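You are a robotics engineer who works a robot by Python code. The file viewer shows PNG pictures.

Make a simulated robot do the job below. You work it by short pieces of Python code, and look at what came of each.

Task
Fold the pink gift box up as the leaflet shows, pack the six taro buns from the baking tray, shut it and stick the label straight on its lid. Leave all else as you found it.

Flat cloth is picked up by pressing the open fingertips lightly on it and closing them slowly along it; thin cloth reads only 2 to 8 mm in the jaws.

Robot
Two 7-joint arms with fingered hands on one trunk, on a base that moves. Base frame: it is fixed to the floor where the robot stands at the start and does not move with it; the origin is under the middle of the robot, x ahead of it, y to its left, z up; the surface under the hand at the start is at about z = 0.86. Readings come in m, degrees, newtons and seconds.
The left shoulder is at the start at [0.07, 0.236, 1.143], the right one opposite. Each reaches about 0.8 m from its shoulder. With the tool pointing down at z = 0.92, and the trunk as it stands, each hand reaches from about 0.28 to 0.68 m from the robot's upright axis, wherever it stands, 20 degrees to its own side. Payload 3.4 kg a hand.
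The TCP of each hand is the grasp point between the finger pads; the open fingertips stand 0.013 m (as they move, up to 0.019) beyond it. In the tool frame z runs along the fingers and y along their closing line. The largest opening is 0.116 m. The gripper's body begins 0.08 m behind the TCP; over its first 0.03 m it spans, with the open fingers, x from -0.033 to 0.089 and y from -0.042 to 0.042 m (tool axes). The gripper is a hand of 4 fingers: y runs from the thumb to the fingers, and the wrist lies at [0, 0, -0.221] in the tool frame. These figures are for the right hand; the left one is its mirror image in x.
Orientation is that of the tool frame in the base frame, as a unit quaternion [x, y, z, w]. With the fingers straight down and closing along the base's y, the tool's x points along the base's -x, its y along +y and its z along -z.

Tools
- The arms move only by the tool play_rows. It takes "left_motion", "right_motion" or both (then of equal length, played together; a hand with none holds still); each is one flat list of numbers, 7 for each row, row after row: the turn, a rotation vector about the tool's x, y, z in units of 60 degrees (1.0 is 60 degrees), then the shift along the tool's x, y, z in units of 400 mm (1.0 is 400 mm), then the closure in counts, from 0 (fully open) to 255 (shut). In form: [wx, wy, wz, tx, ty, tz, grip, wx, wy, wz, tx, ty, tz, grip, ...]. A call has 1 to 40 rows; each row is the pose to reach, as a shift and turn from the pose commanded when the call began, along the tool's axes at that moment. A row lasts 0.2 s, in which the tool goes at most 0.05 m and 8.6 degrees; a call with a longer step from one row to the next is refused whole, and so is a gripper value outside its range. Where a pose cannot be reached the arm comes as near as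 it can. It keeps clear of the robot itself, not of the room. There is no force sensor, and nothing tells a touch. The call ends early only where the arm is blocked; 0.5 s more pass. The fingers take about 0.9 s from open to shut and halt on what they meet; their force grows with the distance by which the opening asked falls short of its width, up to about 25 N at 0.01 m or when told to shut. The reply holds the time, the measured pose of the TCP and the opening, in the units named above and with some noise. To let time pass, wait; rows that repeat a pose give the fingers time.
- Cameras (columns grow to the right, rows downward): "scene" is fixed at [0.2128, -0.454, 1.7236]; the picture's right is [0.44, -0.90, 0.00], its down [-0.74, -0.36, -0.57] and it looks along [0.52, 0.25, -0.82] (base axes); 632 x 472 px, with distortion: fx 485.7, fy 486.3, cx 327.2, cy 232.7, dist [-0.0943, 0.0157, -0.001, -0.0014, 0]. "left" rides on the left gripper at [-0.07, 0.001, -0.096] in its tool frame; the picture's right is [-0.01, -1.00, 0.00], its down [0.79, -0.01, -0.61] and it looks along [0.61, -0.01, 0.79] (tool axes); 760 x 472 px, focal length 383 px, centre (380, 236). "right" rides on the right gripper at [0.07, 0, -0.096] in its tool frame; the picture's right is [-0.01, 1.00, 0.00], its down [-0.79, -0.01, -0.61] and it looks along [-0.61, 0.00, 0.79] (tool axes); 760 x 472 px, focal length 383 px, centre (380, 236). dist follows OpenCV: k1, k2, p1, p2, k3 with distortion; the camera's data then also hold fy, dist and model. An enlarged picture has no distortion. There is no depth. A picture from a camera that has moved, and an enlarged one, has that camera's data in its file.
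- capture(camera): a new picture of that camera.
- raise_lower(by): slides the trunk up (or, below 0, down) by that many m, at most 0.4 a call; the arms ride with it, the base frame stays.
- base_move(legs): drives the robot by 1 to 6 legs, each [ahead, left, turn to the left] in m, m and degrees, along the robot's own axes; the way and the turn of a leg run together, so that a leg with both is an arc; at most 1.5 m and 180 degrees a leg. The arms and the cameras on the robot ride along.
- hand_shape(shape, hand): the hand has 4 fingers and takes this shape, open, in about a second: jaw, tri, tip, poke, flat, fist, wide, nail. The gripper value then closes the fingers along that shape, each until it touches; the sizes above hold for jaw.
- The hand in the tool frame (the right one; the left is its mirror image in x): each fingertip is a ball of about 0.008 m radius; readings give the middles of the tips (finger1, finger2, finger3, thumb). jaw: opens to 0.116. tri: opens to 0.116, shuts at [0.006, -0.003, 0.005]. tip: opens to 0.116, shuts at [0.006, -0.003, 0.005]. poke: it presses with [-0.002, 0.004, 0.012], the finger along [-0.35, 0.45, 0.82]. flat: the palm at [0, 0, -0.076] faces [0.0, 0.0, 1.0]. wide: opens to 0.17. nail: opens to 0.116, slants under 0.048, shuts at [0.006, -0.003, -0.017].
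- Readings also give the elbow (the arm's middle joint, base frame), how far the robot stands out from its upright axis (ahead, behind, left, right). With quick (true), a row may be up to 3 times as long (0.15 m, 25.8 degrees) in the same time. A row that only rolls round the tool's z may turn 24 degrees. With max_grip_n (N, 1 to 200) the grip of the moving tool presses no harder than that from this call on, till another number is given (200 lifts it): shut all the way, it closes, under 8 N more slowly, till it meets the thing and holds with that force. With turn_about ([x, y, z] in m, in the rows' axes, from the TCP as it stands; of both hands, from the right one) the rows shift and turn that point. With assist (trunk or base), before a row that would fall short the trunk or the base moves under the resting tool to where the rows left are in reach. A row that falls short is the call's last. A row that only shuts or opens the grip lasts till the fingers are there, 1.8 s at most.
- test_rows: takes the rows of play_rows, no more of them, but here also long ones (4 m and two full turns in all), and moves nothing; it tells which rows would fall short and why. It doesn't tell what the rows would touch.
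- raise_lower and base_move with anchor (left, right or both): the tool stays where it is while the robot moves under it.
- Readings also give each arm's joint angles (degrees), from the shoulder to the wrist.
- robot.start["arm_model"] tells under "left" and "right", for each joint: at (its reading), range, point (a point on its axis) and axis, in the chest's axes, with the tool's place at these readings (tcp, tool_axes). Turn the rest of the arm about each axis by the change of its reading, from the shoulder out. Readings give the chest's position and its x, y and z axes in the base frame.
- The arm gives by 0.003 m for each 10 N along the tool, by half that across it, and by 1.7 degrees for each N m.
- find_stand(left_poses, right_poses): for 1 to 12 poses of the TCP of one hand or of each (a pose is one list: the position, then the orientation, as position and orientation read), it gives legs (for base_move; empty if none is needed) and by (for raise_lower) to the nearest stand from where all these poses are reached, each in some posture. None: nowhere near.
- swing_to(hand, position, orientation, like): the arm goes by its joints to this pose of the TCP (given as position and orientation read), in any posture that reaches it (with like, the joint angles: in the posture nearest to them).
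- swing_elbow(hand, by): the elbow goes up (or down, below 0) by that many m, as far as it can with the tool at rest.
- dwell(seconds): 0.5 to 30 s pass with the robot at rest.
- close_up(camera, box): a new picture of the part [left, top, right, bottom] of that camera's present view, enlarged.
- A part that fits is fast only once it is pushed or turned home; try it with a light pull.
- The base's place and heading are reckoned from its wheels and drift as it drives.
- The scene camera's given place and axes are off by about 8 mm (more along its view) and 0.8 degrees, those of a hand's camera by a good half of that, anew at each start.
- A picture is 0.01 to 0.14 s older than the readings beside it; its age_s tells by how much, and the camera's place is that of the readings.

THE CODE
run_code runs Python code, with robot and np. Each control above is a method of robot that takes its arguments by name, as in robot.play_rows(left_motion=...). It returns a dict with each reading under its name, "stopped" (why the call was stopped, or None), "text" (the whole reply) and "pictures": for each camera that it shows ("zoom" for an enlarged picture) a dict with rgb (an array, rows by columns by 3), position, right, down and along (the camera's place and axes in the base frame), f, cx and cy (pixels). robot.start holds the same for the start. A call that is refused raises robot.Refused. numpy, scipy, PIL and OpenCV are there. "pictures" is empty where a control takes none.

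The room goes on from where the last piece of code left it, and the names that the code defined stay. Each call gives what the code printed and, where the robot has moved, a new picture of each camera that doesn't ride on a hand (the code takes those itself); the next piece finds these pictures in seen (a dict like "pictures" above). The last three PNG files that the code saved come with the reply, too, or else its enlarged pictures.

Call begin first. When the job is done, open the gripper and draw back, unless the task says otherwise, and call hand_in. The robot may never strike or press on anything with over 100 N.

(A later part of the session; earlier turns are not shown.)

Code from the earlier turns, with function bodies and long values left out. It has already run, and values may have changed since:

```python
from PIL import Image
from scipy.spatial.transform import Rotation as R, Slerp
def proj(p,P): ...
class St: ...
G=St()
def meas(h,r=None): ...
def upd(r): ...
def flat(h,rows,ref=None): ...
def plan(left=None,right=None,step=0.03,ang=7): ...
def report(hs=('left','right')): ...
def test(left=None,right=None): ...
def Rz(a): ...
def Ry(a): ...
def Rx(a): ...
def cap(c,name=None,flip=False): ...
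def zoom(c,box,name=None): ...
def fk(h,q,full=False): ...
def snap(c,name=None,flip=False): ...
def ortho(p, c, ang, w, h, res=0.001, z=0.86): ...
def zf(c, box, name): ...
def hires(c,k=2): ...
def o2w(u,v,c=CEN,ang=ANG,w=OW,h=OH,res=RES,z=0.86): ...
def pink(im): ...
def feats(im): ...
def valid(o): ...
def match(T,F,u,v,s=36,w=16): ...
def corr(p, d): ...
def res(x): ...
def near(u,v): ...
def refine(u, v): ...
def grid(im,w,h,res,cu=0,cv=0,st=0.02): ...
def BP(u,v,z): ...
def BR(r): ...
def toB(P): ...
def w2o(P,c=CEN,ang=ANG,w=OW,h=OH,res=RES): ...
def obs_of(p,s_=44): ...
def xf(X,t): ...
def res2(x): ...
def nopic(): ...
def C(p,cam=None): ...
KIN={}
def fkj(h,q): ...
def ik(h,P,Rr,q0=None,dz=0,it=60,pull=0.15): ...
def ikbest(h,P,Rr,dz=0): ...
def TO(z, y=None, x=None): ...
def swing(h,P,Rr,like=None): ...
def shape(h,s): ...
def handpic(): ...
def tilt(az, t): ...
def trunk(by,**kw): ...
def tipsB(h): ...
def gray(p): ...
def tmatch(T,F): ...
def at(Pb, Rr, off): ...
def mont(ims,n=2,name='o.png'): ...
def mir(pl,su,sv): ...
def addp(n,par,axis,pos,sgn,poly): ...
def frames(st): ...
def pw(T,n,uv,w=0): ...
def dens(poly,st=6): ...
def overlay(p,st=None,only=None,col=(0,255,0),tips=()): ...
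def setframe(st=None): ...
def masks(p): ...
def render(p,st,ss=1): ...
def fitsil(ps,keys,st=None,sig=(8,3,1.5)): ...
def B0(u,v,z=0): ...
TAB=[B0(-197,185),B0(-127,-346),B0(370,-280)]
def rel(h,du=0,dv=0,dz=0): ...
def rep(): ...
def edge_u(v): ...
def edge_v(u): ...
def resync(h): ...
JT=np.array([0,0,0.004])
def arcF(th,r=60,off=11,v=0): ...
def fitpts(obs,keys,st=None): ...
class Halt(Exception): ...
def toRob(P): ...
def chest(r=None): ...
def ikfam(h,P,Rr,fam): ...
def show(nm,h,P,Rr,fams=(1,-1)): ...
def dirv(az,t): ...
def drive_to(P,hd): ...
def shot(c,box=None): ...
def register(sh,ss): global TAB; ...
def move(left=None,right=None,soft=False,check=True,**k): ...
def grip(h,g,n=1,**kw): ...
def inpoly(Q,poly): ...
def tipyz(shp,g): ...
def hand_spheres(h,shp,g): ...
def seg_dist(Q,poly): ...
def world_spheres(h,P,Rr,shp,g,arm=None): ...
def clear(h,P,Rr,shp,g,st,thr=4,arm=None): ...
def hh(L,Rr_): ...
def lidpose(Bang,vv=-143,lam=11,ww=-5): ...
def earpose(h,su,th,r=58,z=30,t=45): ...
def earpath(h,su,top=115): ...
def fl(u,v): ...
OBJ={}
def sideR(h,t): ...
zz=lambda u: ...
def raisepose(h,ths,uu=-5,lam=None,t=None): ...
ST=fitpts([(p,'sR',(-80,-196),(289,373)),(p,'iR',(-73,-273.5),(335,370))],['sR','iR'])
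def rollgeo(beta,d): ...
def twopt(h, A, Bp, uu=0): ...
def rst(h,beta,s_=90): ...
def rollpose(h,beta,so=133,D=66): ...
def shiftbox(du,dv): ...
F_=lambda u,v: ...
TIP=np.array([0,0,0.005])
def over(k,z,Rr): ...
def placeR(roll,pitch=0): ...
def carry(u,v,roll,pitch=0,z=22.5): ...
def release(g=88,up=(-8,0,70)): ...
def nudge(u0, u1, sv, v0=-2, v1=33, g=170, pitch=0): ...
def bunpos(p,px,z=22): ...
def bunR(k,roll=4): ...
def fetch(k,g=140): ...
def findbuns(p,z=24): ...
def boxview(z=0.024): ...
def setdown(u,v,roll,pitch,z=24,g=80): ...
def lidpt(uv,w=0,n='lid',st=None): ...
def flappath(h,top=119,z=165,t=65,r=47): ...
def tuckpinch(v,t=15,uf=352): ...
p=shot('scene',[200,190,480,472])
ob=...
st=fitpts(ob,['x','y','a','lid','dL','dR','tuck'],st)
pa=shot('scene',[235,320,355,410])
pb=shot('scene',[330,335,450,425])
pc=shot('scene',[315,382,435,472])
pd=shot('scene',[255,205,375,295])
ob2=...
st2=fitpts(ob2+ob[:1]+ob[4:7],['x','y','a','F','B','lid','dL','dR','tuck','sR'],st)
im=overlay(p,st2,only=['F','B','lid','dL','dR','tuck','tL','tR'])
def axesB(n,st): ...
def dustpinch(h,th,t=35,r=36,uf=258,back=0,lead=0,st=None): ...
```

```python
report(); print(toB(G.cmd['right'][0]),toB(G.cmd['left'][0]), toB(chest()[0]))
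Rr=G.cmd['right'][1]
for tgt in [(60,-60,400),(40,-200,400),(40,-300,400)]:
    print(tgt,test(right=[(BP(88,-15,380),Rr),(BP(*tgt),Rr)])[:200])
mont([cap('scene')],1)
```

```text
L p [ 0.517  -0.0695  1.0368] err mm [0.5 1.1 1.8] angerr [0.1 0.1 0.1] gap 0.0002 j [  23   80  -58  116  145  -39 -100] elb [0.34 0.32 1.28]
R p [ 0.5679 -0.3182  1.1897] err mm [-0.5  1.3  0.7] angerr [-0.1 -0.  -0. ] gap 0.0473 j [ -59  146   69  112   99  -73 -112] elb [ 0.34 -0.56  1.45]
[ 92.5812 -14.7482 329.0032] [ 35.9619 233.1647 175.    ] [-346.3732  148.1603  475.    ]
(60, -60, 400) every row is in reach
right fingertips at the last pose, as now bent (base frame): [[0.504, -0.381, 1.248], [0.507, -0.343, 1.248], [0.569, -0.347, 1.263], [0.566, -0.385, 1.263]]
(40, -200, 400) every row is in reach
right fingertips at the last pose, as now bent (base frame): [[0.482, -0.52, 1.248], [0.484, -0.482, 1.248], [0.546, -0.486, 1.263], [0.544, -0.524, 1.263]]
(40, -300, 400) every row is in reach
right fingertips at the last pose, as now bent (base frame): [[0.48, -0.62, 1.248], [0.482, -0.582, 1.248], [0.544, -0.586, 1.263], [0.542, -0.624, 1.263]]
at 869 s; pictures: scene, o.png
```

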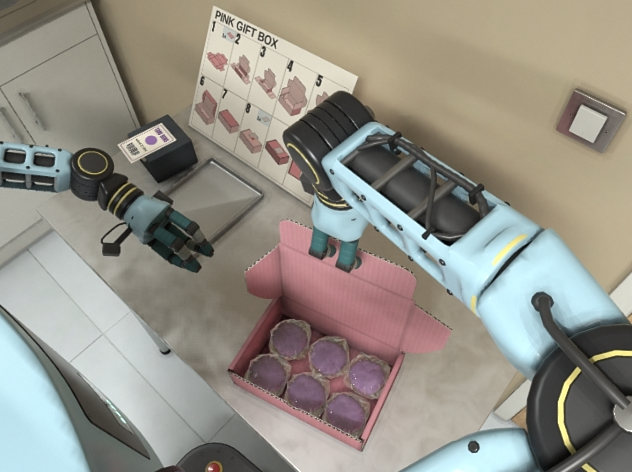

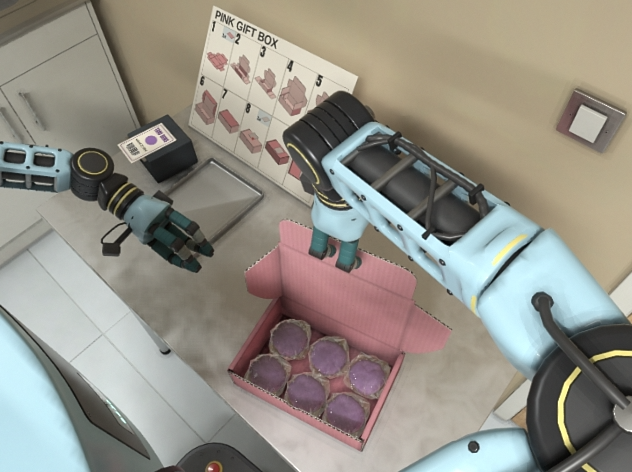

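```python
def jpath(h,q0,q1,n=9):
    c,A=chest()
    for f in np.linspace(0,1,n):
        q=np.array(q0)*(1-f)+np.array(q1)*f; p_,O,J,pts=fkj(h,np.radians(q)); W=(A@pts.T).T+c
        print(round(f,2),'tcp',np.round(toB(A@p_+c)),'elb',np.round(toB(W[3])),'wr',np.round(toB(W[5])))
Rr=G.cmd['right'][1]
q0,e,m,_=ik('right',BP(30,-200,400),Rr); print(q0,e,m)
P1,R1,_=dustpinch('right',1,back=230); print(toB(P1))
q1,e,m=ikfam('right',P1,R1,-1); print(q1,e,m)
jpath('right',q0,q1)
print([np.round(toB(t)) for t in TAB], {k:np.round(toB(v)) for k,v in OBJ.items()})
```

```text
[ -26.9459  112.9292   46.4015  119.6029  107.2715  -82.1983 -142.4842] 4.365283615129589e-16 24.39710457764988
[ 102.5714 -282.7645  371.9734]
[  85.9614   50.6118  -63.5207   51.4074  109.8136 -113.9885 -172.    ] 0.02399221909463884 0.0
0.0 tcp [  30. -200.  400.] elb [-290. -347.  579.] wr [ -27. -197.  614.]
0.12 tcp [  24. -279.  415.] elb [-324. -358.  555.] wr [ -37. -286.  628.]
0.25 tcp [  10. -336.  410.] elb [-343. -365.  521.] wr [ -54. -365.  620.]
0.38 tcp [   3. -367.  388.] elb [-342. -369.  484.] wr [ -62. -425.  591.]
0.5 tcp [  10. -372.  361.] elb [-323. -369.  452.] wr [ -51. -463.  554.]
0.62 tcp [  29. -357.  340.] elb [-289. -364.  432.] wr [ -20. -475.  522.]
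0.75 tcp [  55. -331.  334.] elb [-247. -355.  429.] wr [  26. -466.  507.]
0.88 tcp [  81. -304.  344.] elb [-203. -341.  443.] wr [  75. -442.  517.]
1.0 tcp [ 103. -283.  372.] elb [-164. -320.  475.] wr [ 117. -410.  553.]
[array([-71., 295.,   0.]), array([-196., -226.,    0.]), array([ 292., -343.,    0.])] {'leafBR': array([316., 183.,  21.]), 'leafTR': array([464., 152., 268.]), 'leafTL': array([558., 552., 266.]), 'leafBL': array([423., 591.,   7.]), 'trayFR': array([301., 283.,  15.]), 'trayNL': array([113., 514.,  10.]), 'dispTop': array([375., 592.,  77.]), 'dispBot': array([323., 488.,   7.]), 'trayNR': array([ 71., 338.,  15.]), 'labTL': array([347., 598.,  74.]), 'labTR': array([316., 530.,  75.]), 'labBR': array([212., 574.,  74.]), 'labBL': array([243., 646.,  71.]), 'dTopFR': array([327., 498.,  75.]), 'dTopFL': array([377., 603.,  73.]), 'dBotNR': array([232., 539.,   4.]), 'dBotFR': array([333., 498.,   0.]), 'bunE': array([295., 435.,  21.])}
at 869 s; pictures: none, as the robot has not moved
```

```python
Rr=G.cmd['right'][1]
move(right=[(BP(88,-15,370),Rr,150),(BP(30,-250,390),Rr,150)])
P1,R1,_=dustpinch('right',1,back=150); P1=P1+BR(R.identity()).apply([-0.05,-0.05,0.03]); print(toB(P1))
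for fam in(1,-1):
    q1,e,m=ikfam('right',P1,R1,fam); print(q1,e,m)
    jpath('right',G.last['right_joint angles'],q1)
```

```text
R p [ 0.5012 -0.5529  1.2496] err mm [-0.2  0.7 -0.4] angerr [-0.   0.   0.1] gap 0.0473 j [ -40  103   60  117  100  -89 -149] elb [ 0.17 -0.66  1.39]
[  47.5259 -286.8853  336.6308]
[ 86.632   67.4381 -77.7566  72.6647 -58.3735 103.4577   4.3039] 4.137529121695689e-16 11.542264827420324
0.0 tcp [  28. -248.  392.] elb [-301. -365.  534.] wr [ -30. -245.  605.]
0.12 tcp [ 116. -340.  447.] elb [-325. -368.  524.] wr [ -37. -303.  603.]
0.25 tcp [ 156. -418.  524.] elb [-339. -370.  506.] wr [ -46. -356.  589.]
0.38 tcp [ 165. -445.  585.] elb [-342. -371.  484.] wr [ -50. -396.  566.]
0.5 tcp [ 168. -413.  606.] elb [-333. -371.  464.] wr [ -43. -422.  539.]
0.62 tcp [ 169. -342.  575.] elb [-314. -371.  450.] wr [ -23. -433.  515.]
0.75 tcp [ 155. -269.  496.] elb [-288. -368.  446.] wr [   4. -432.  501.]
0.88 tcp [ 113. -243.  399.] elb [-260. -364.  454.] wr [  35. -424.  501.]
1.0 tcp [  48. -287.  337.] elb [-235. -358.  475.] wr [  62. -414.  517.]
[  72.0209   64.9282  -56.3009   72.6588  113.8799 -108.583  -172.    ] 0.00470862208591721 0.0
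0.0 tcp [  28. -248.  392.] elb [-301. -365.  534.] wr [ -30. -245.  605.]
0.12 tcp [  12. -297.  391.] elb [-324. -368.  522.] wr [ -38. -303.  606.]
0.25 tcp [  -2. -331.  381.] elb [-339. -370.  503.] wr [ -49. -355.  596.]
0.38 tcp [ -11. -348.  365.] elb [-343. -371.  481.] wr [ -54. -397.  577.]
0.5 tcp [ -11. -350.  347.] elb [-335. -371.  459.] wr [ -50. -426.  552.]
0.62 tcp [  -2. -340.  332.] elb [-317. -370.  442.] wr [ -33. -440.  527.]
0.75 tcp [  13. -322.  325.] elb [-291. -367.  433.] wr [  -5. -441.  511.]
0.88 tcp [  30. -303.  326.] elb [-260. -362.  435.] wr [  28. -430.  507.]
1.0 tcp [  48. -287.  337.] elb [-230. -355.  450.] wr [  62. -414.  517.]
at 872 s; pictures: scene
```

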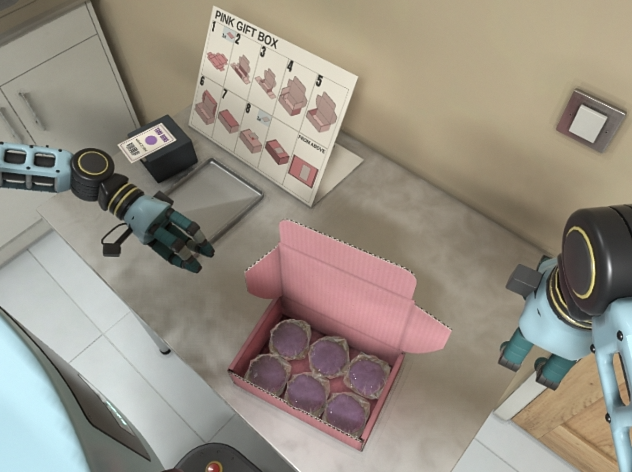

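```python
P,Rr=meas('right'); print(Rz(-G.a).as_matrix()@Rr.as_matrix())
p=shot('scene',[420,190,632,400])
print(proj(p,np.array([P,P+Rr.apply([0.07,0,-0.096]),P+Rr.apply([-0.07,0,-0.096]),P+Rr.apply([0,0,-0.221])])))
mont([p,cap('right')])
```

```text
[[-0.0455 -0.9651  0.2579]
 [-0.999   0.0439 -0.0119]
 [ 0.0001 -0.2582 -0.9661]]
[[353.5988 308.9367]
 [623.6432 348.9017]
 [246.5034 182.582 ]
 [586.5578 154.9155]]
at 872 s; pictures: o.png
```

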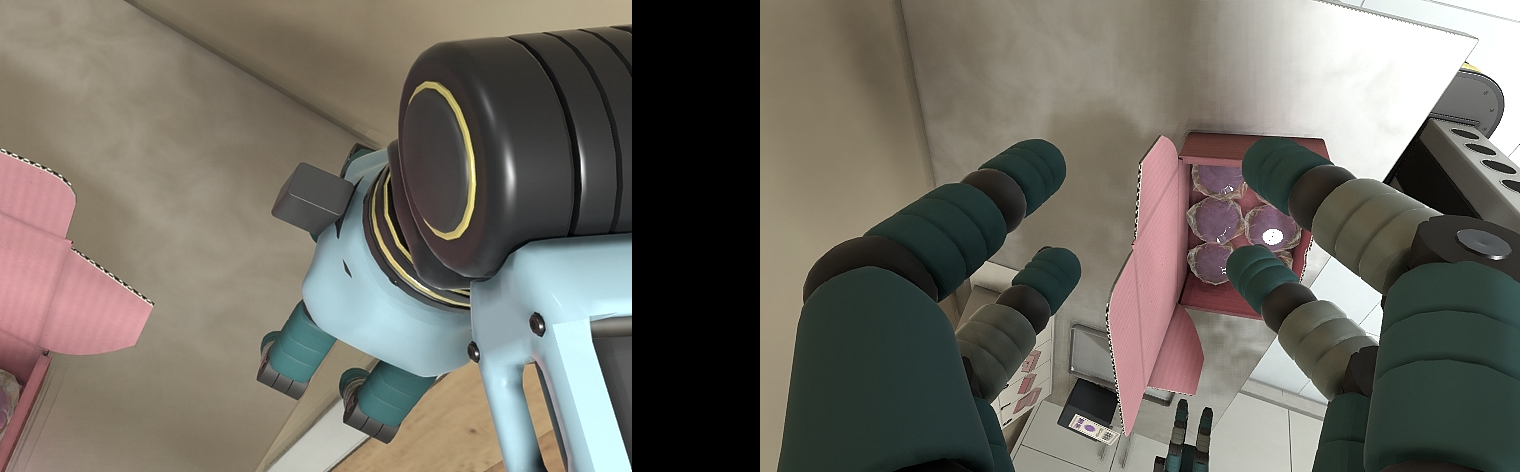

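```python
def tuckarc(th,v=0,uf=352,back=0,lead=0,st=None,flip=1):
    st=dict(st or ST); st['tuck']=th; Pb=lidpt((uf,v),n='tuck',st=st); s2=dict(st); s2['tuck']=th+lead; A=axesB('tuck',s2)
    z=-A[:,0]; Rr=TO(z,y=flip*A[:,2]); return at(Pb-z*back,Rr,TIP),Rr,st
for flip in(1,-1):
  for th,back,lead in[(3,45,15),(3,0,15),(30,0,10),(60,0,5),(90,0,0),(70,40,0)]:
    P,Rr,s_=tuckarc(th,v=-40,back=back,lead=lead,flip=flip); show((flip,th,back,np.round(toB(P))),'right',P,Rr)
```

```text
(1, 3, 45, array([ 83., -40., 322.]))  | [ 98  42 -87 113 -93  89  62] m26 | [  98   42  -87  113   87  -89 -118] m26
(1, 3, 0, array([ 93., -40., 279.]))  | [  91   41  -88  112 -100   86   61] m28 | [  92   41  -89  112   81  -85 -119] m29
(1, 30, 0, array([ 70., -40., 274.]))  | [  86   52  -91  136 -129   80   77] m8 | [  90   51  -94  136   52  -78 -101] m8
(1, 60, 0, array([ 50., -40., 256.]))  | X 159mm | X 46mm
(1, 90, 0, array([ 41., -40., 231.]))  | [ -47  -14  -14  136 -138   12  -62] m8 | [-46  -9 -15 136  25  -9 137] m8
(1, 70, 40, array([  9., -40., 266.]))  | X 388mm | X 155mm
(-1, 3, 45, array([ 83., -40., 322.]))  | [  99   42  -88  113  -92   88 -118] m26 | [ 95  42 -84 113  86 -91  62] m24
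(-1, 3, 0, array([ 93., -40., 279.]))  | [  93   41  -90  112  -99   85 -119] m30 | [ 87  41 -84 112  79 -88  61] m26
(-1, 30, 0, array([ 70., -40., 274.]))  | [  94   51  -99  136 -127   76 -100] m8 | [ 77  51 -82 136  49 -84  74] m8
(-1, 60, 0, array([ 50., -40., 256.]))  | X 95mm | X 47mm
(-1, 90, 0, array([ 41., -40., 231.]))  | [ -47  -15  -14  136 -135   12  114] m7 | [  41   56 -101  136  -55  -78  101] m8
(-1, 70, 40, array([  9., -40., 266.]))  | X 153mm | X 161mm
at 872 s; pictures: none, as the robot has not moved
```

```python
P1,R1,_=dustpinch('right',12,back=150,t=30); P1=P1+BR(R.identity()).apply([0,-0.05,0.0])
q1,e,m=ikfam('right',P1,R1,-1); print(toB(P1),q1,e,m)
swing('right',P1,R1,like=q1)
P,Rr,_=dustpinch('right',1,back=75)
move(right=[(P,Rr,170)])
p=shot('scene',[300,220,540,400]); q=shot('right')
mont([overlay(p,only=['dR','lid']),overlay(q,only=['dR','lid','tuck'])])
```

```text
[  76.841  -273.0198  315.777 ] [  72.5908   64.3313  -59.7124   77.5388  109.1555  -99.292  -160.9166] 2.6156770785743953e-16 11.083398462752996
R p [ 0.5473 -0.5783  1.1749] err mm [-0.5 -0.9 -0.9] angerr [0.1 0.4 0.1] gap 0.0473 j [  68   64  -54   78  107 -101 -160] elb [ 0.24 -0.65  1.3 ]
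R p [ 0.5643 -0.4978  1.105 ] err mm [-1.   0.8 -0.4] angerr [ 0.2  0.3 -0.2] gap 0.0396 j [  64   56  -60   79  110  -93 -167] elb [ 0.27 -0.64  1.27]
at 876 s; pictures: scene, o.png
```

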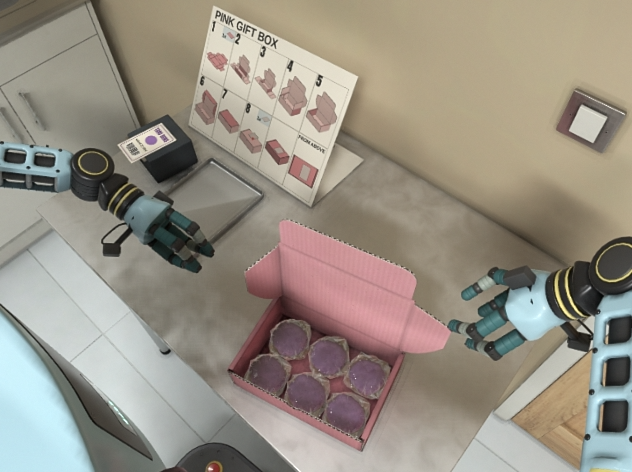

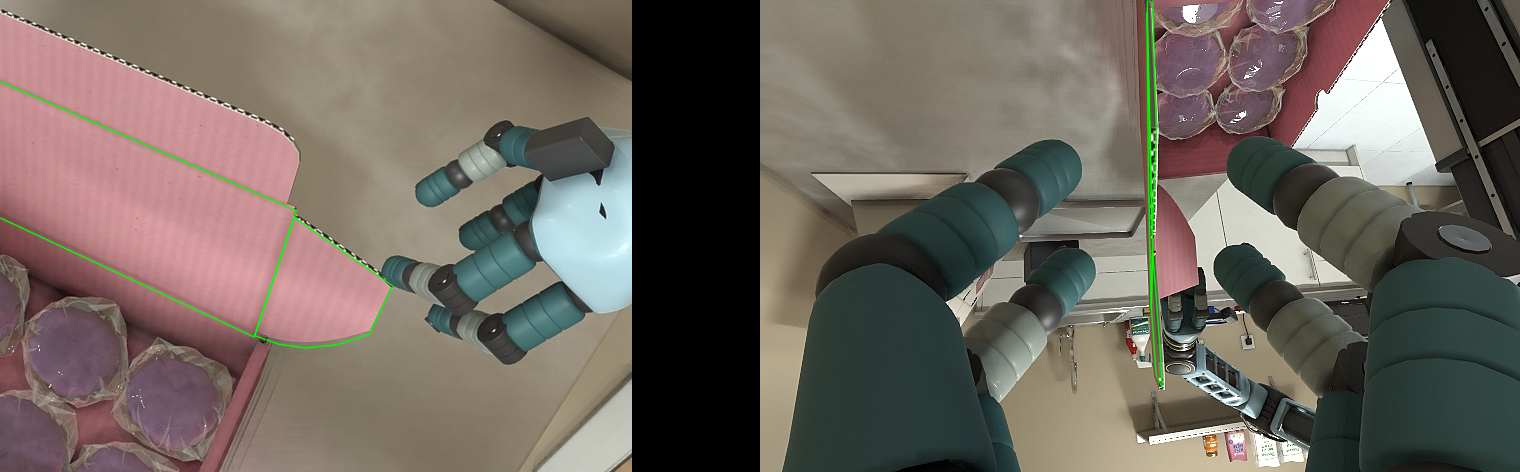

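```python
P,Rr,_=dustpinch('right',1)
move(right=[(P,Rr,170)],step=0.02)
grip('right',235); grip('right',255,2); report(['right'])
W=[dustpinch('right',th,lead=min(8,th*0.3))[:2]+(255,) for th in(8,16,24,32,40)]
move(right=W,ang=3)
p=shot('scene',[215,200,525,460]); q=shot('right'); s_=dict(ST); s_['dR']=40
print(np.round(tipsB('right')))
mont([overlay(p,s_,only=['dR','lid','F']),overlay(q,s_,only=['dR','lid','tuck'])])
```

```text
R p [ 0.5618 -0.4563  1.0437] err mm [ 0.4 -0.8 -0.4] angerr [ 0.1  0.2 -0.2] gap 0.0394 j [  57   54  -62   83  106  -84 -165] elb [ 0.27 -0.63  1.25]
R p [ 0.5627 -0.4563  1.0435] err mm [ 1.3 -0.8 -0.6] angerr [ 0.2  0.1 -0.2] gap 0.0095 j [  57   54  -62   83  106  -84 -165] elb [ 0.27 -0.63  1.25]
R p [ 0.5366 -0.4449  1.0473] err mm [-0.4  0.8  1. ] angerr [-0.  -0.1 -0. ] gap 0.0094 j [  47   74  -61  119   84  -54 -102] elb [ 0.18 -0.66  1.28]
[[  49. -148.  176.]
 [  72. -125.  196.]
 [  81. -134.  195.]
 [  57. -157.  175.]]
at 884 s; pictures: scene, o.png
```

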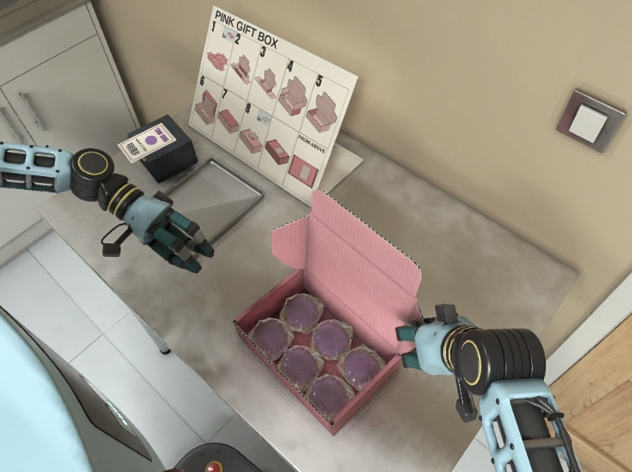

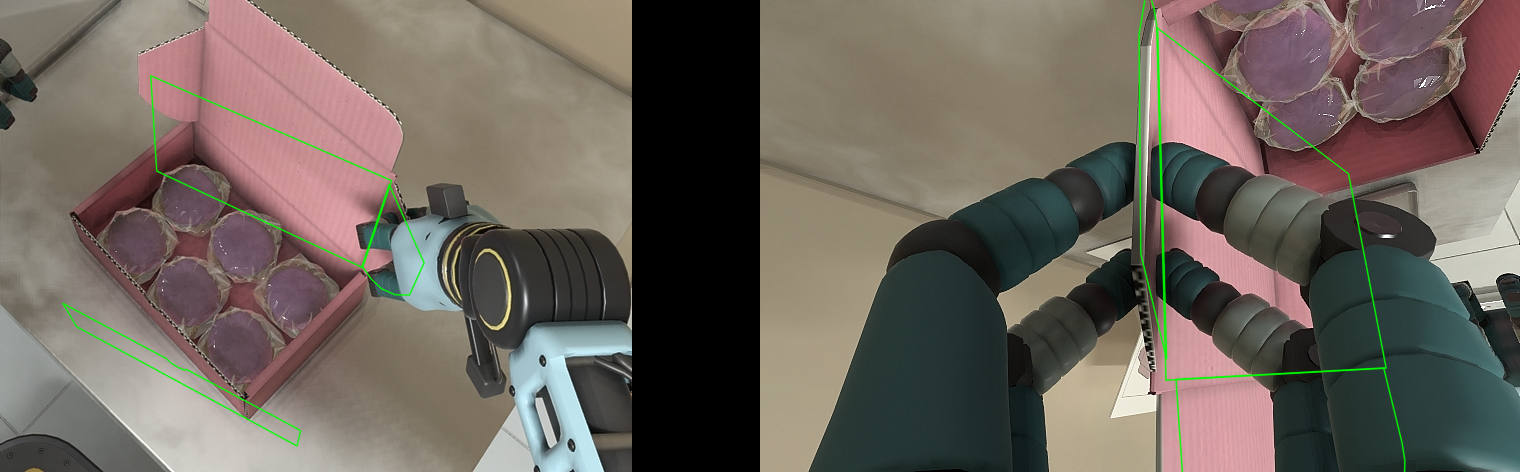

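```python
print(G.last['text'][:1500])
ob=[(p,'F',[(-151,120)],(73,216)),(p,'F',[(-151,-120)],(246,400)),(p,'F',[(-79,-120)],(247,417)),(p,'lid',[(305,112)],(210,23)),(p,'dL',[(277,175)],(139,55)),(p,'tL',[(76,199)],(191,124)),(p,'lid',[(305,-112)],(395,176))]
st=dict(ST); st['a']=-21; st['x']+=40; st['y']+=40
st=fitpts(ob,['x','y','a','lid','dL'],st); st['dR']=25
p2=shot('scene',[220,180,460,440])
im=overlay(p2,st,only=['F','B','lid','dL','dR','tuck','tL','tR'])
Image.fromarray(im).resize((1264,944),Image.LANCZOS).save('a.png')
```

```text
time_s: 883.9
left_position: [0.5174, -0.0703, 1.0377]
left_orientation: [0.843, -0.026, -0.019, 0.536]
left_finger_gap: 0.0002
left_shape: jaw
left_fingertips: [[-0.019, 0.0065, 0.0048], [0.019, 0.0023, 0.0029], [0.0187, -0.0071, 0.0047], [-0.0189, -0.0028, 0.0044]]
left_joint angles: [25.2, 80.3, -60.0, 116.7, 145.6, -38.8, -100.1]
left_elbow: [0.3378, 0.3211, 1.2748]
right_position: [0.5366, -0.4449, 1.0473]
right_orientation: [-0.328, 0.905, 0.12, 0.243]
right_finger_gap: 0.0094
right_shape: jaw
right_fingertips: [[0.0189, 0.0037, 0.0021], [-0.019, 0.0065, 0.0023], [-0.0194, -0.0066, 0.0019], [0.0193, -0.0087, 0.0021]]
right_joint angles: [47.3, 74.3, -61.2, 118.9, 83.9, -53.7, -102.0]
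right_elbow: [0.1813, -0.6604, 1.2751]
right joints allow a turn about the tool's z of: [270.0, -70.0]
trunk travel left (down, up): [-0.838, 0.102]
robot x, y, heading: [0.1262, -0.1501, -11.1]
stands out: [0.504, 0.263, 0.569, 0.562]
chest position: [0.1315, -0.1498, 1.3302]
chest axes: [[0.9812, -0.1932, -0.0017], [0.1932, 0.9812, 0.0], [0.0016, -0.0003, 1.0]]
{'x': 512.2, 'y': -283.1, 'a': -19.3, 'lid': -8.1, 'dL': 63.5} [-1.   0.8 -0.2 -0.3 -0.2  0.5 -2.7 -0.6  0.7 -0.2 -1.3 -4.7  4.   2.6]
at 884 s; pictures: a.png
```

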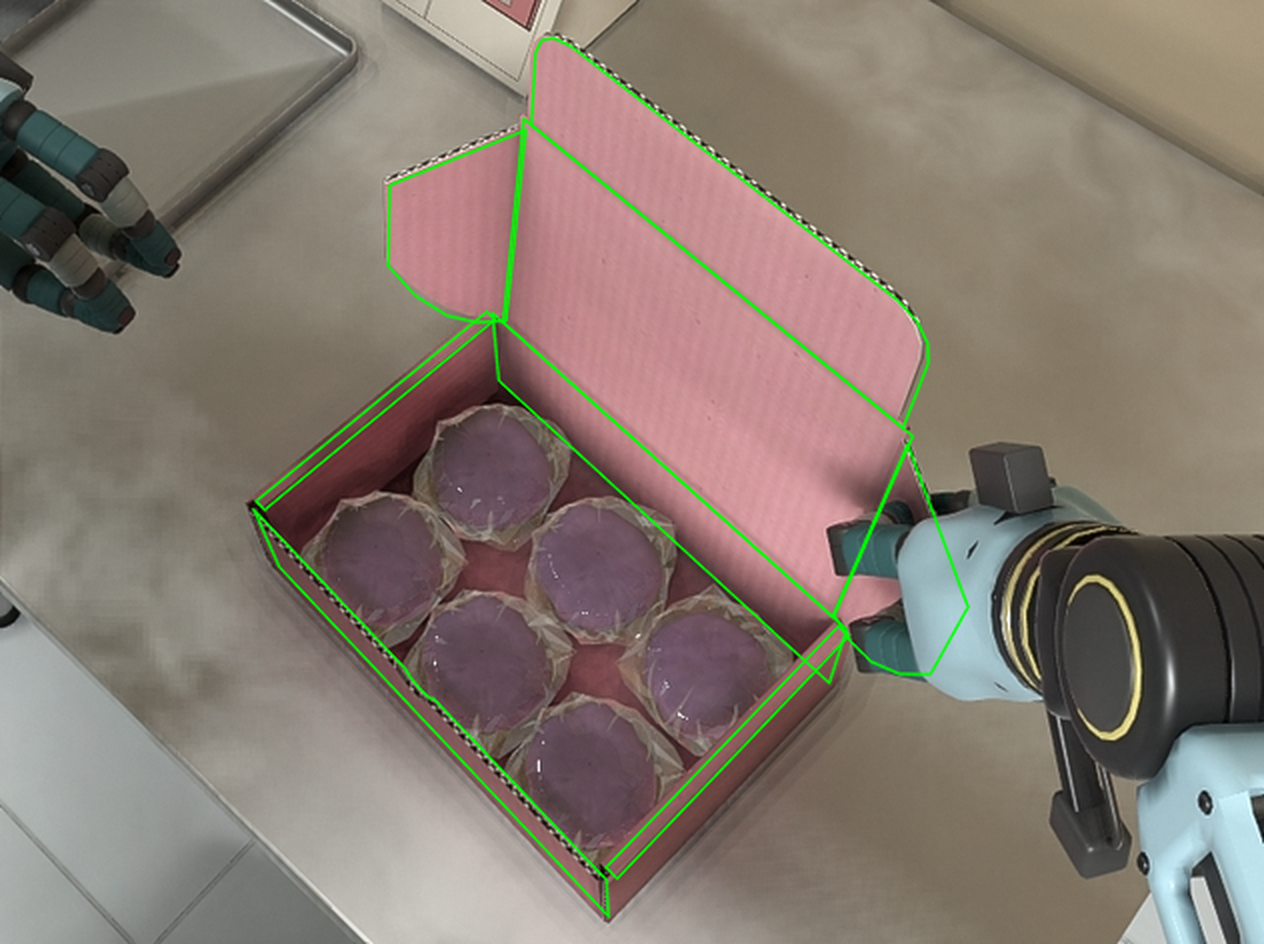

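```python
ST.update(st); setframe()
Rl=sideR('left',50)
print(toB(G.cmd['left'][0]), toB(G.cmd['right'][0]), toB(chest()[0]), [round(float(edge_u(v))) for v in (-123,0,123)], toB(OBJ['trayNR']), toB(OBJ['trayFR']))
for Pb in[(-40,175,110),(-40,160,45),(-40,143,45)]:
    show(Pb,'left',BP(*Pb),Rl); print(clear('left',BP(*Pb),Rl,'jaw',255,ST,thr=8))
A=axesB('lid',ST); P,Rr=G.cmd['right']; yb=Rz(-G.a).apply(Rr.apply([0,1,0])); print('hand angle',np.degrees(np.arctan2(yb@A[:,1],yb@A[:,2])))
print(np.round(toB(dustpinch('right',25)[0])))
```

```text
[-66.1267 202.0102 175.    ] [  77.0373 -145.3188  186.3064] [-403.409     0.2379  470.2   ] [-158, -168, -178] [-65.68   312.7291  15.    ] [169.8229 332.405   15.3854]
(-40, 175, 110)  | [ 37  59 -65 102 -68  55  99] m41 | [ 51  61 -82 102 121 -49 -85] m41
{}
(-40, 160, 45)  | [ 33  51 -66  92 -70  52  92] m52 | [ 32  51 -66  92 110 -52 -87] m52
{}
(-40, 143, 45)  | [ 33  50 -67  93 -72  51  95] m51 | [ 33  50 -67  93 108 -51 -85] m51
{'eFL:tip+x': 7, 'eFL:tip+o': 7, 'eFL:dist+o': 8, 'sL:tip+x': 4, 'sL:tip+o': 4, 'sL:dist+o': 5, 'tL:dist+x': 7, 'tL:dist+o': 7}
hand angle 29.929687195737866
[  78. -147.  186.]
at 884 s; pictures: none, as the robot has not moved
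```

```python
move(left=[(BP(-40,175,110),Rl,255),(BP(-40,158,45),Rl,255)],quiet=True)
move(left=[(BP(-40,141,45),Rl,255)],step=0.008)
W=[dustpinch('right',th,lead=6)[:2]+(255,) for th in(30,38,46,54,60)]
move(right=W,ang=3)
p=shot('scene',[220,180,460,440]); q=shot('right'); s_=dict(ST); s_['dR']=60
mont([overlay(p,s_,only=['dR','lid','F']),overlay(q,s_,only=['dR','lid','tuck'])])
```

```text
L p [ 0.5224 -0.1368  0.9064] err mm [ 1.4 -0.   1.4] angerr [ 0.2  0.1 -0.1] gap 0.0002 j [ 36  51 -72  93 110 -49 -86] elb [0.4  0.24 1.18]
R p [ 0.5264 -0.4294  1.0481] err mm [ 0.1 -2.4 -0. ] angerr [ 0.1 -0.1 -0.2] gap 0.0096 j [ 48  69 -64 132  52 -67 -41] elb [ 0.2  -0.65  1.26]
at 891 s; pictures: scene, o.png
```

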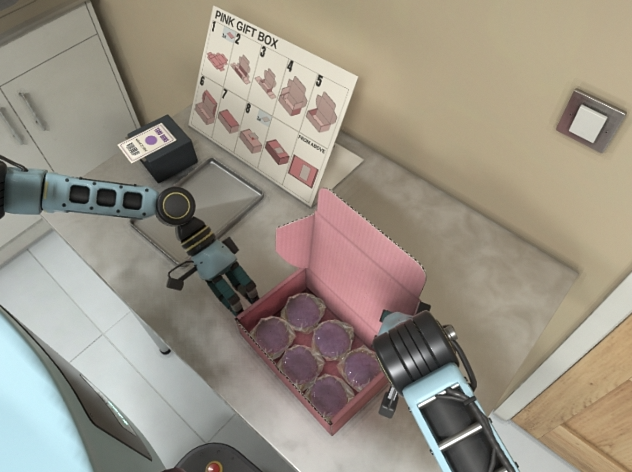

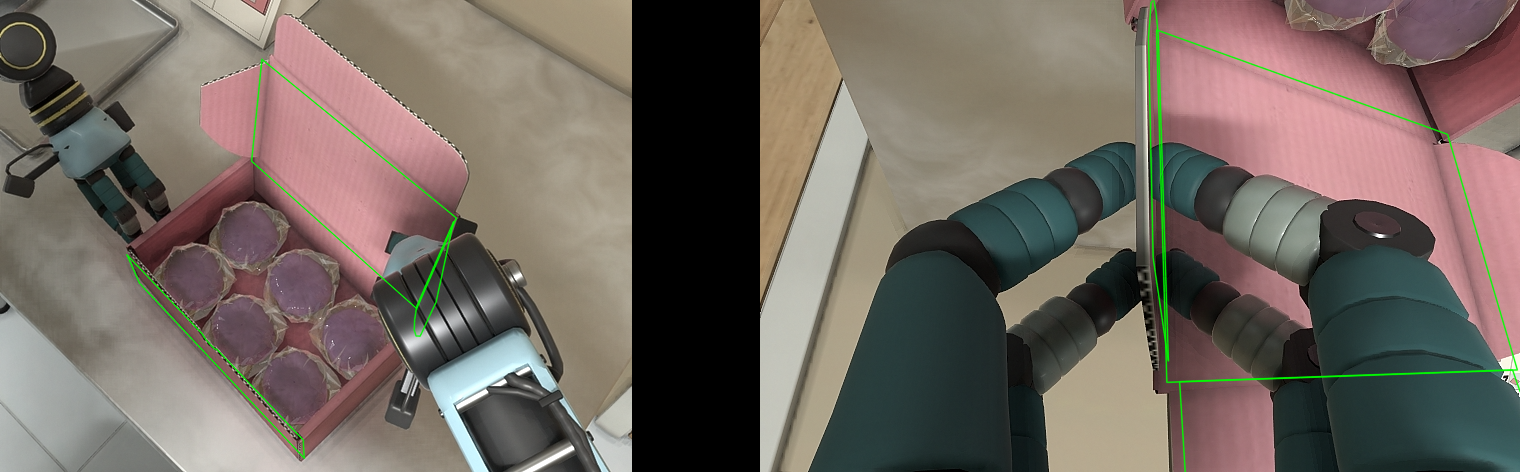

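```python
for th in(90,100,105,110):
    P,Rr,s_=dustpinch('right',th,lead=6); print(th,{k:v for k,v in clear('right',P,Rr,'jaw',255,s_,thr=10).items() if not k.startswith('dR')}); show(th,'right',P,Rr,(-1,))
```

```text
90 {}
90  | [ 80  53 -97 129  48 -84   5] m14
100 {'lid:tip+o': 10}
100  | [  83   46 -100  125   51  -90   16] m18
105 {'lid:tip+o': 9}
105  | [  85   42 -102  123   54  -92   22] m21
110 {'lid:tip+o': 8, 'lid:dist+o': 9}
110  | [  87   39 -104  120   57  -93   27] m21
at 891 s; pictures: none, as the robot has not moved
```

```python
W=[dustpinch('right',th,lead=6)[:2]+(255,) for th in(68,76,84,92,100,109)]
move(right=W,ang=4)
upd(robot.dwell(seconds=2.5))
p=shot('scene',[220,180,460,440]); q=shot('right'); s_=dict(ST); s_['dR']=109
st=fitsil([],[],s_) if False else s_
a1=overlay(p,s_,only=['dR','lid','F']); a2=overlay(q,s_,only=['dR','lid','tuck'])
W=[dustpinch('right',th,lead=l)[:2]+(255,) for th,l in((100,4),(92,2),(86,0))]
move(right=W,ang=4); grip('right',180,2)
move(right=[dustpinch('right',86,back=55)[:2]+(180,)],step=0.02)
p=shot('scene',[220,180,460,440]); q=shot('right'); s_['dR']=86
mont([a1,a2,overlay(p,s_,only=['dR','lid','F']),overlay(q,s_,only=['dR','lid','tuck'])])
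```

```text
R p [ 0.5337 -0.3953  1.0488] err mm [-0.6  0.4  0.3] angerr [ 0.  -0.1 -0.1] gap 0.0095 j [  53   38  -69  122   36 -112   10] elb [ 0.31 -0.58  1.2 ]
R p [ 0.5266 -0.4112  1.05  ] err mm [-0.5 -1.4  1.2] angerr [-0.1 -0.1 -0.2] gap 0.0094 j [ 51  57 -67 133  41 -88 -16] elb [ 0.25 -0.63  1.23]
R p [ 0.5001 -0.401   1.0967] err mm [-2.8  2.7 -1.1] angerr [-0.  -0.1 -0.2] gap 0.0334 j [ 55  58 -64 140  48 -95 -13] elb [ 0.25 -0.64  1.25]
at 901 s; pictures: scene, o.png
```

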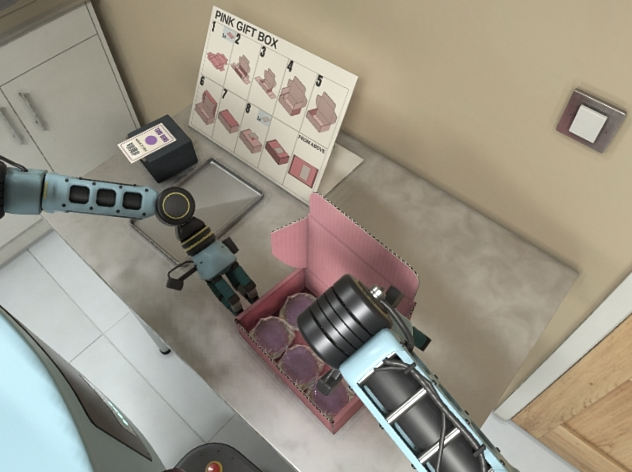

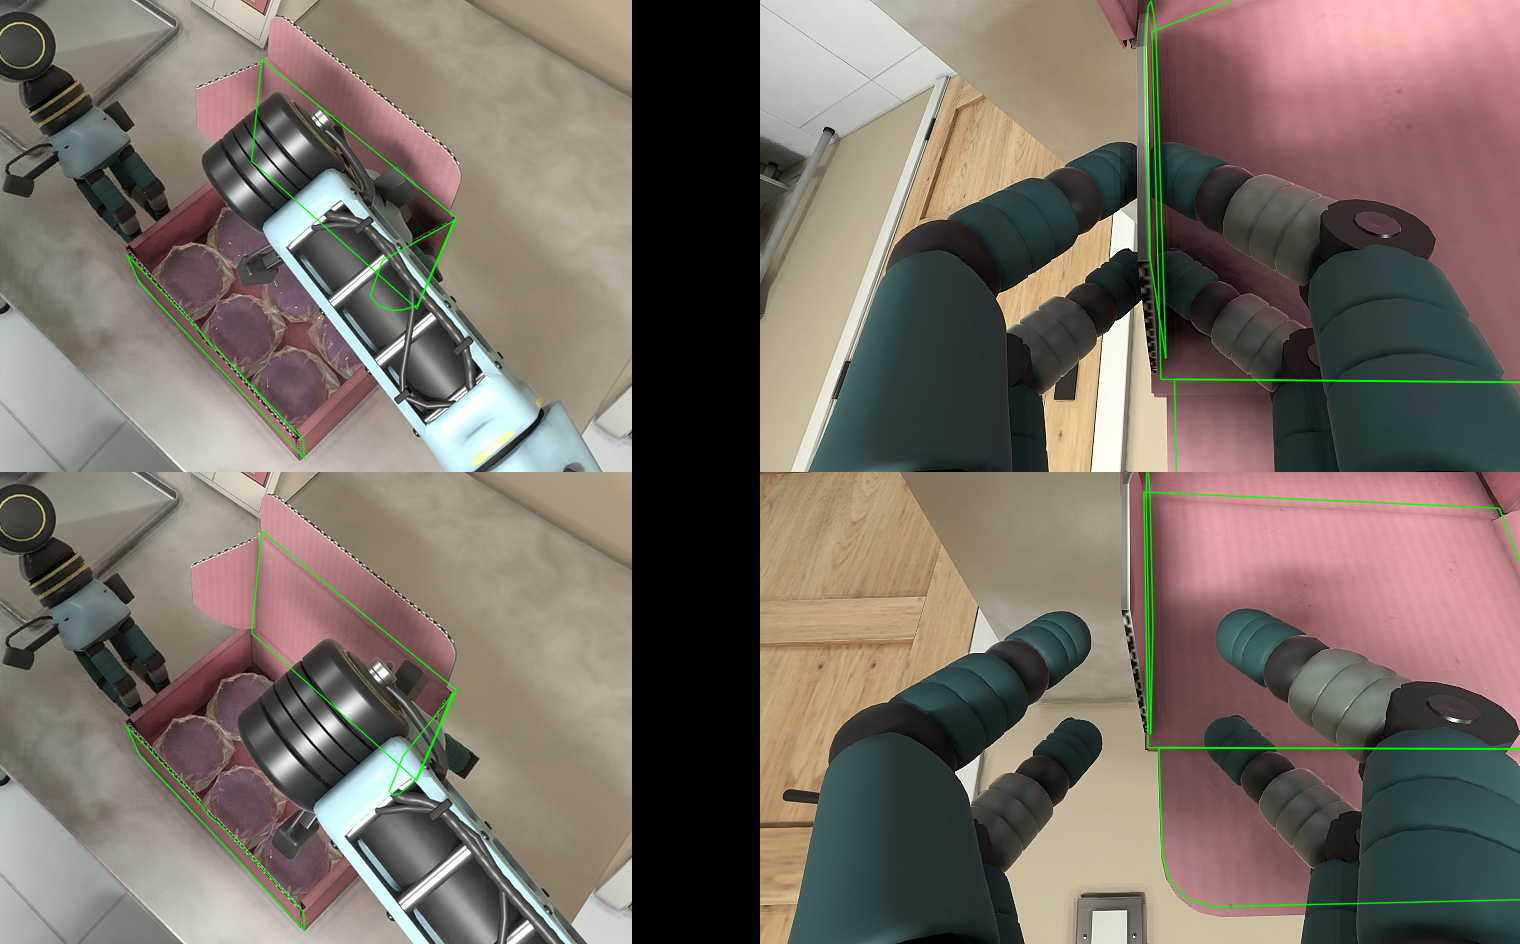

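```python
qz=shot('right',[290,0,480,300]); 
s_=dict(ST); s_['dR']=82; s_['lid']=-6
mont([qz,overlay(qz,s_,only=['dR','lid','tuck','tR'])])
print(qz['rgb'].shape)
```

```text
(472, 760, 3)
at 901 s; pictures: o.png
```

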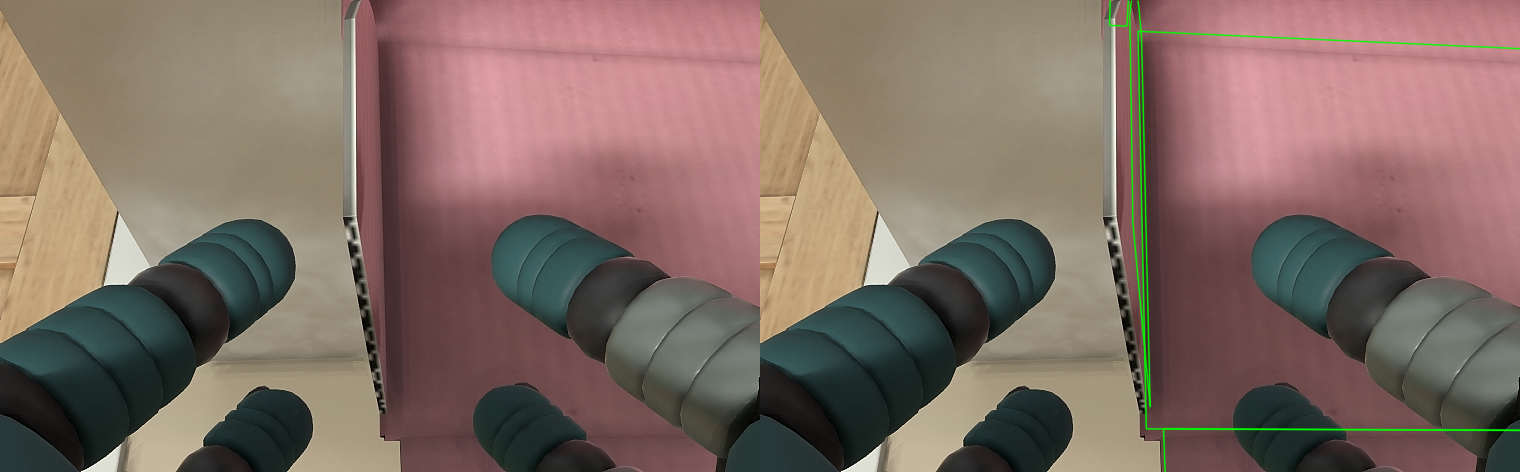

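```python
for th in(110,116):
    P,Rr,s_=dustpinch('right',th,lead=6); print(th,{k:v for k,v in clear('right',P,Rr,'jaw',255,s_,thr=10).items() if not k.startswith('dR')}); show(th,'right',P,Rr,(-1,))
move(right=[dustpinch('right',83)[:2]+(180,)],step=0.02,quiet=True)
grip('right',235); grip('right',255,1)
W=[dustpinch('right',th,lead=l)[:2]+(255,) for th,l in((90,3),(100,6),(108,6),(116,6))]
move(right=W,ang=4)
upd(robot.dwell(seconds=2.5))
W=[dustpinch('right',th,lead=l)[:2]+(255,) for th,l in((106,4),(96,2),(88,0))]
move(right=W,ang=4); grip('right',180,2)
move(right=[dustpinch('right',86,back=55)[:2]+(180,)],step=0.02)
qz=shot('right',[290,0,480,300]); s_=dict(ST); s_['dR']=86; s_['lid']=-6
mont([qz,overlay(qz,s_,only=['dR','lid','tuck','tR'])])
```

```text
110 {'lid:tip+o': 8, 'lid:dist+o': 9}
110  | [  87   39 -104  120   57  -93   28] m21
116 {'lid:knuckle+o': 6, 'lid:dist+o': 6, 'lid:tip+o': 7, 'tuck:knuckle+o': 8}
116  | [  89   35 -106  116   61  -95   33] m20
R p [ 0.5368 -0.3923  1.0481] err mm [-0.6 -0.1 -0.1] angerr [0.1 0.2 0. ] gap 0.0078 j [  55   34  -71  117   38 -115   16] elb [ 0.33 -0.56  1.2 ]
R p [ 0.5272 -0.4092  1.0496] err mm [-0.3 -0.7  0.8] angerr [-0.1  0.1  0. ] gap 0.0078 j [ 57  56 -74 132  42 -87 -11] elb [ 0.26 -0.63  1.24]
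R p [ 0.5035 -0.406   1.098 ] err mm [ 0.6 -2.3  0.2] angerr [-0.3 -0.  -0. ] gap 0.0332 j [ 60  60 -69 140  50 -92 -12] elb [ 0.25 -0.64  1.26]
at 914 s; pictures: scene, o.png
```

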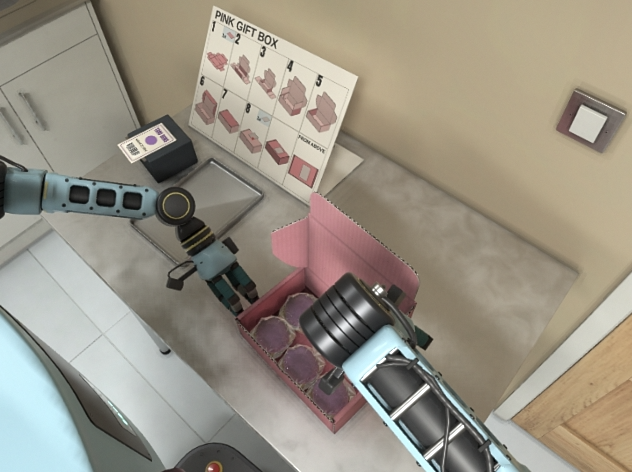

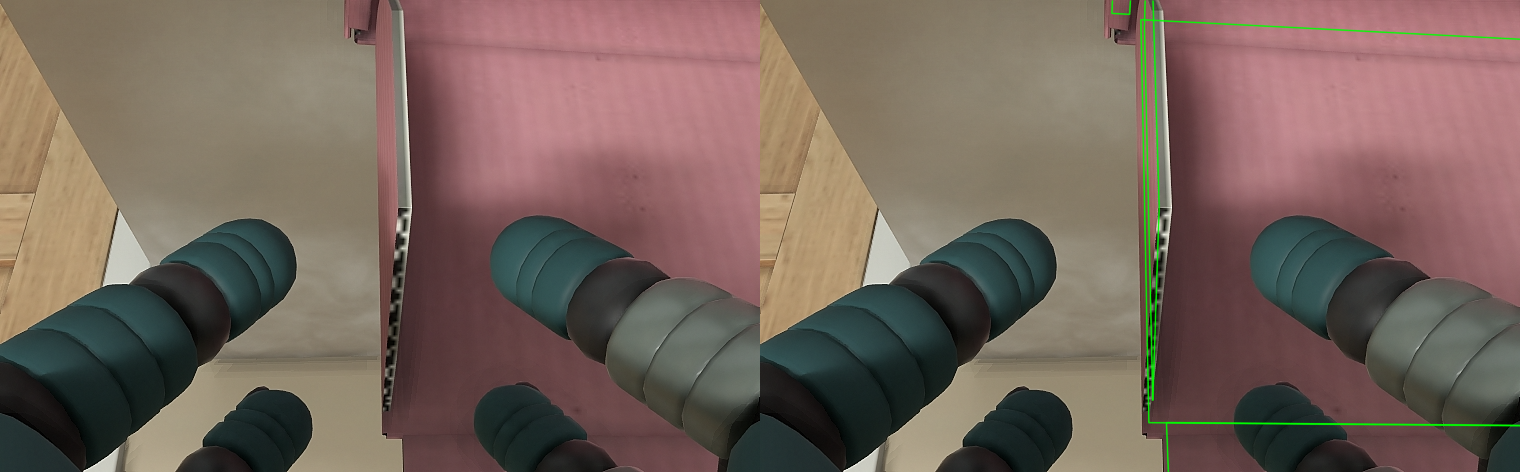

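```python
ST['dR']=89; ST['lid']=-6
Rs=sideR('right',50)
for Pb in[(-40,-180,200),(-40,-160,45),(-40,-141,45)]: show(Pb,'right',BP(*Pb),Rs)
for th,back in[(63,60),(63,0),(90,0),(113,0),(86,55)]:
    P,Rr,s_=dustpinch('left',th,back=back,lead=6 if th>70 else 0); show((th,back,np.round(toB(P))),'left',P,Rr)
report()
```

```text
(-40, -180, 200)  | [ 34  99 -64 125 -41  43  89] m19 | [ 62  98 -90 125 134 -46 -87] m19
(-40, -160, 45)  | [ 18  75 -64 103 -50  36  79] m40 | [  2  71 -45 103 122 -40 -96] m40
(-40, -141, 45)  | [ 18  72 -64 105 -54  35  84] m39 | [  4  69 -46 105 117 -39 -92] m39
(63, 60, array([ 30., 145., 239.]))  | [  64   51  -72  127 -120   73  129] m17 | [ 88  52 -96 127  65 -61 -44] m17
(63, 0, array([ 56., 130., 187.]))  | [  61   44  -76  117 -127   68  128] m26 | [  83   45 -100  117   59  -56  -42] m26
(90, 0, array([ 52., 112., 188.]))  | [  52   27  -70  115 -149   96  161] m10 | [  83   29 -100  115   49  -80    0] m28
(113, 0, array([ 55.,  97., 188.]))  | [ 101    9 -116  103 -112   79 -151] m20 | [  88   14 -104  103   58  -90   23] m24
(86, 55, array([ 25., 113., 236.]))  | [  57   30  -68  124 -142  101  162] m10 | [ 89  33 -98 124  56 -82  -1] m19
L p [ 0.5226 -0.1355  0.9074] err mm [1.6 1.3 2.4] angerr [0.1 0.1 0. ] gap 0.0002 j [ 36  51 -72  93 110 -49 -86] elb [0.4  0.24 1.18]
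R p [ 0.5035 -0.406   1.098 ] err mm [ 0.6 -2.3  0.2] angerr [-0.3 -0.  -0. ] gap 0.0332 j [ 60  60 -69 140  50 -92 -12] elb [ 0.25 -0.64  1.26]
at 914 s; pictures: none, as the robot has not moved
```

```python
def pathclear(h,W,st=None,shp='jaw',thr=8,skip=()):
    out={}
    for P,Rr,g in plan(**{h:W},step=0.012,ang=4)[h]:
        for k,v in clear(h,P,Rr,shp,g,st or ST,thr=thr).items():
            if not k.startswith(tuple(skip)) or not skip: out[k]=min(out.get(k,99),v)
    return out
Wr=[(BP(-15,-140,260),G.cmd['right'][1],200),(BP(-40,-185,200),Rs,255),(BP(-40,-160,45),Rs,255)]
Pl,Rl2,_=dustpinch('left',63,back=70)
Wl=[(BP(-45,170,70),Rl,255),(BP(-40,180,235),Rl,220),(Pl,Rl2,175)]
print(pathclear('right',Wr),pathclear('left',Wl))
move(left=Wl,right=Wr)
move(right=[(BP(-40,-141,45),Rs,255)],step=0.008)
p=shot('scene',[220,180,460,440]); q=shot('left')
mont([overlay(p,only=['dR','dL','lid','F']),overlay(q,only=['dL','lid','tuck'])])
```

```text
{} {}
right hand would fall short: row 1, 2, 3, 4, 5, 6, 7 (row 1: joint 4 at its end (1 is at the shoulder); short by 0.007 m and 0.0 degrees; another posture of the arm reaches the last pose; with assist the robot looks for a place from which the rows are in reach)
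left fingertips at the last pose, as now bent (base frame): [[0.571, -0.147, 1.095], [0.597, -0.166, 1.115], [0.604, -0.161, 1.113], [0.578, -0.14, 1.096]]
right fingertips at the last pose, as now bent (base frame): [[0.41, -0.397, 0.921
Traceback (most recent call last):
  File "code150", line 12, in <module>
    move(left=Wl,right=Wr)
    ~~~~^^^^^^^^^^^^^^^^^^
  File "code54", line 8, in move
    if 'fall short' in t: print(t[:500]); raise Halt('would fall short')
                                          ^^^^^^^^^^^^^^^^^^^^^^^^^^^^^^
Halt: would fall short
at 914 s; pictures: scene
```

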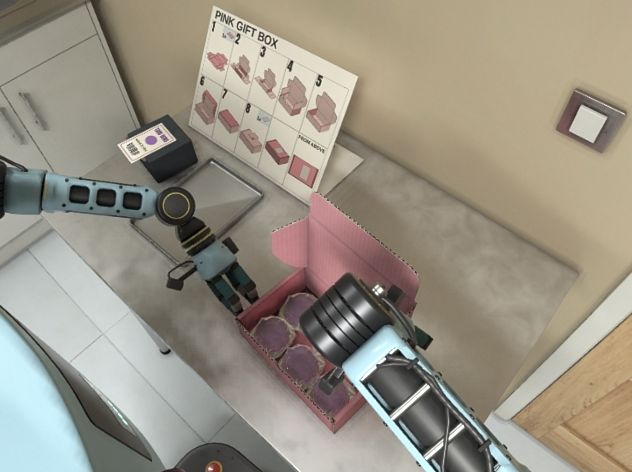

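```python
Wr=[(BP(10,-135,255),TO(tilt(45,20),x=[-1,0,0]),200),(BP(-40,-185,200),Rs,255),(BP(-40,-160,45),Rs,255)]
print(pathclear('right',Wr))
move(left=Wl,right=Wr)
move(right=[(BP(-40,-141,45),Rs,255)],step=0.008)
p=shot('scene',[220,180,460,440]); q=shot('left')
mont([overlay(p,only=['dR','dL','lid','F']),overlay(q,only=['dL','lid','tuck'])])
```

```text
{}
L p [ 0.5863 -0.1528  1.1085] err mm [ 0.7 -0.7  0.3] angerr [-0.  -0.1  0.1] gap 0.0354 j [ 66  52 -72 128  62 -73 -50] elb [0.46 0.23 1.27]
R p [ 0.4212 -0.4223  0.9057] err mm [-0.5 -1.4  0.7] angerr [0.  0.1 0.2] gap 0.0 j [  33   76  -81  104  137  -33 -106] elb [ 0.16 -0.66  1.26]
R p [ 0.4272 -0.4043  0.906 ] err mm [-0.8 -1.3  1. ] angerr [0.  0.1 0.2] gap 0.0 j [  34   74  -82  106  133  -31 -101] elb [ 0.16 -0.66  1.25]
at 920 s; pictures: scene, o.png
```

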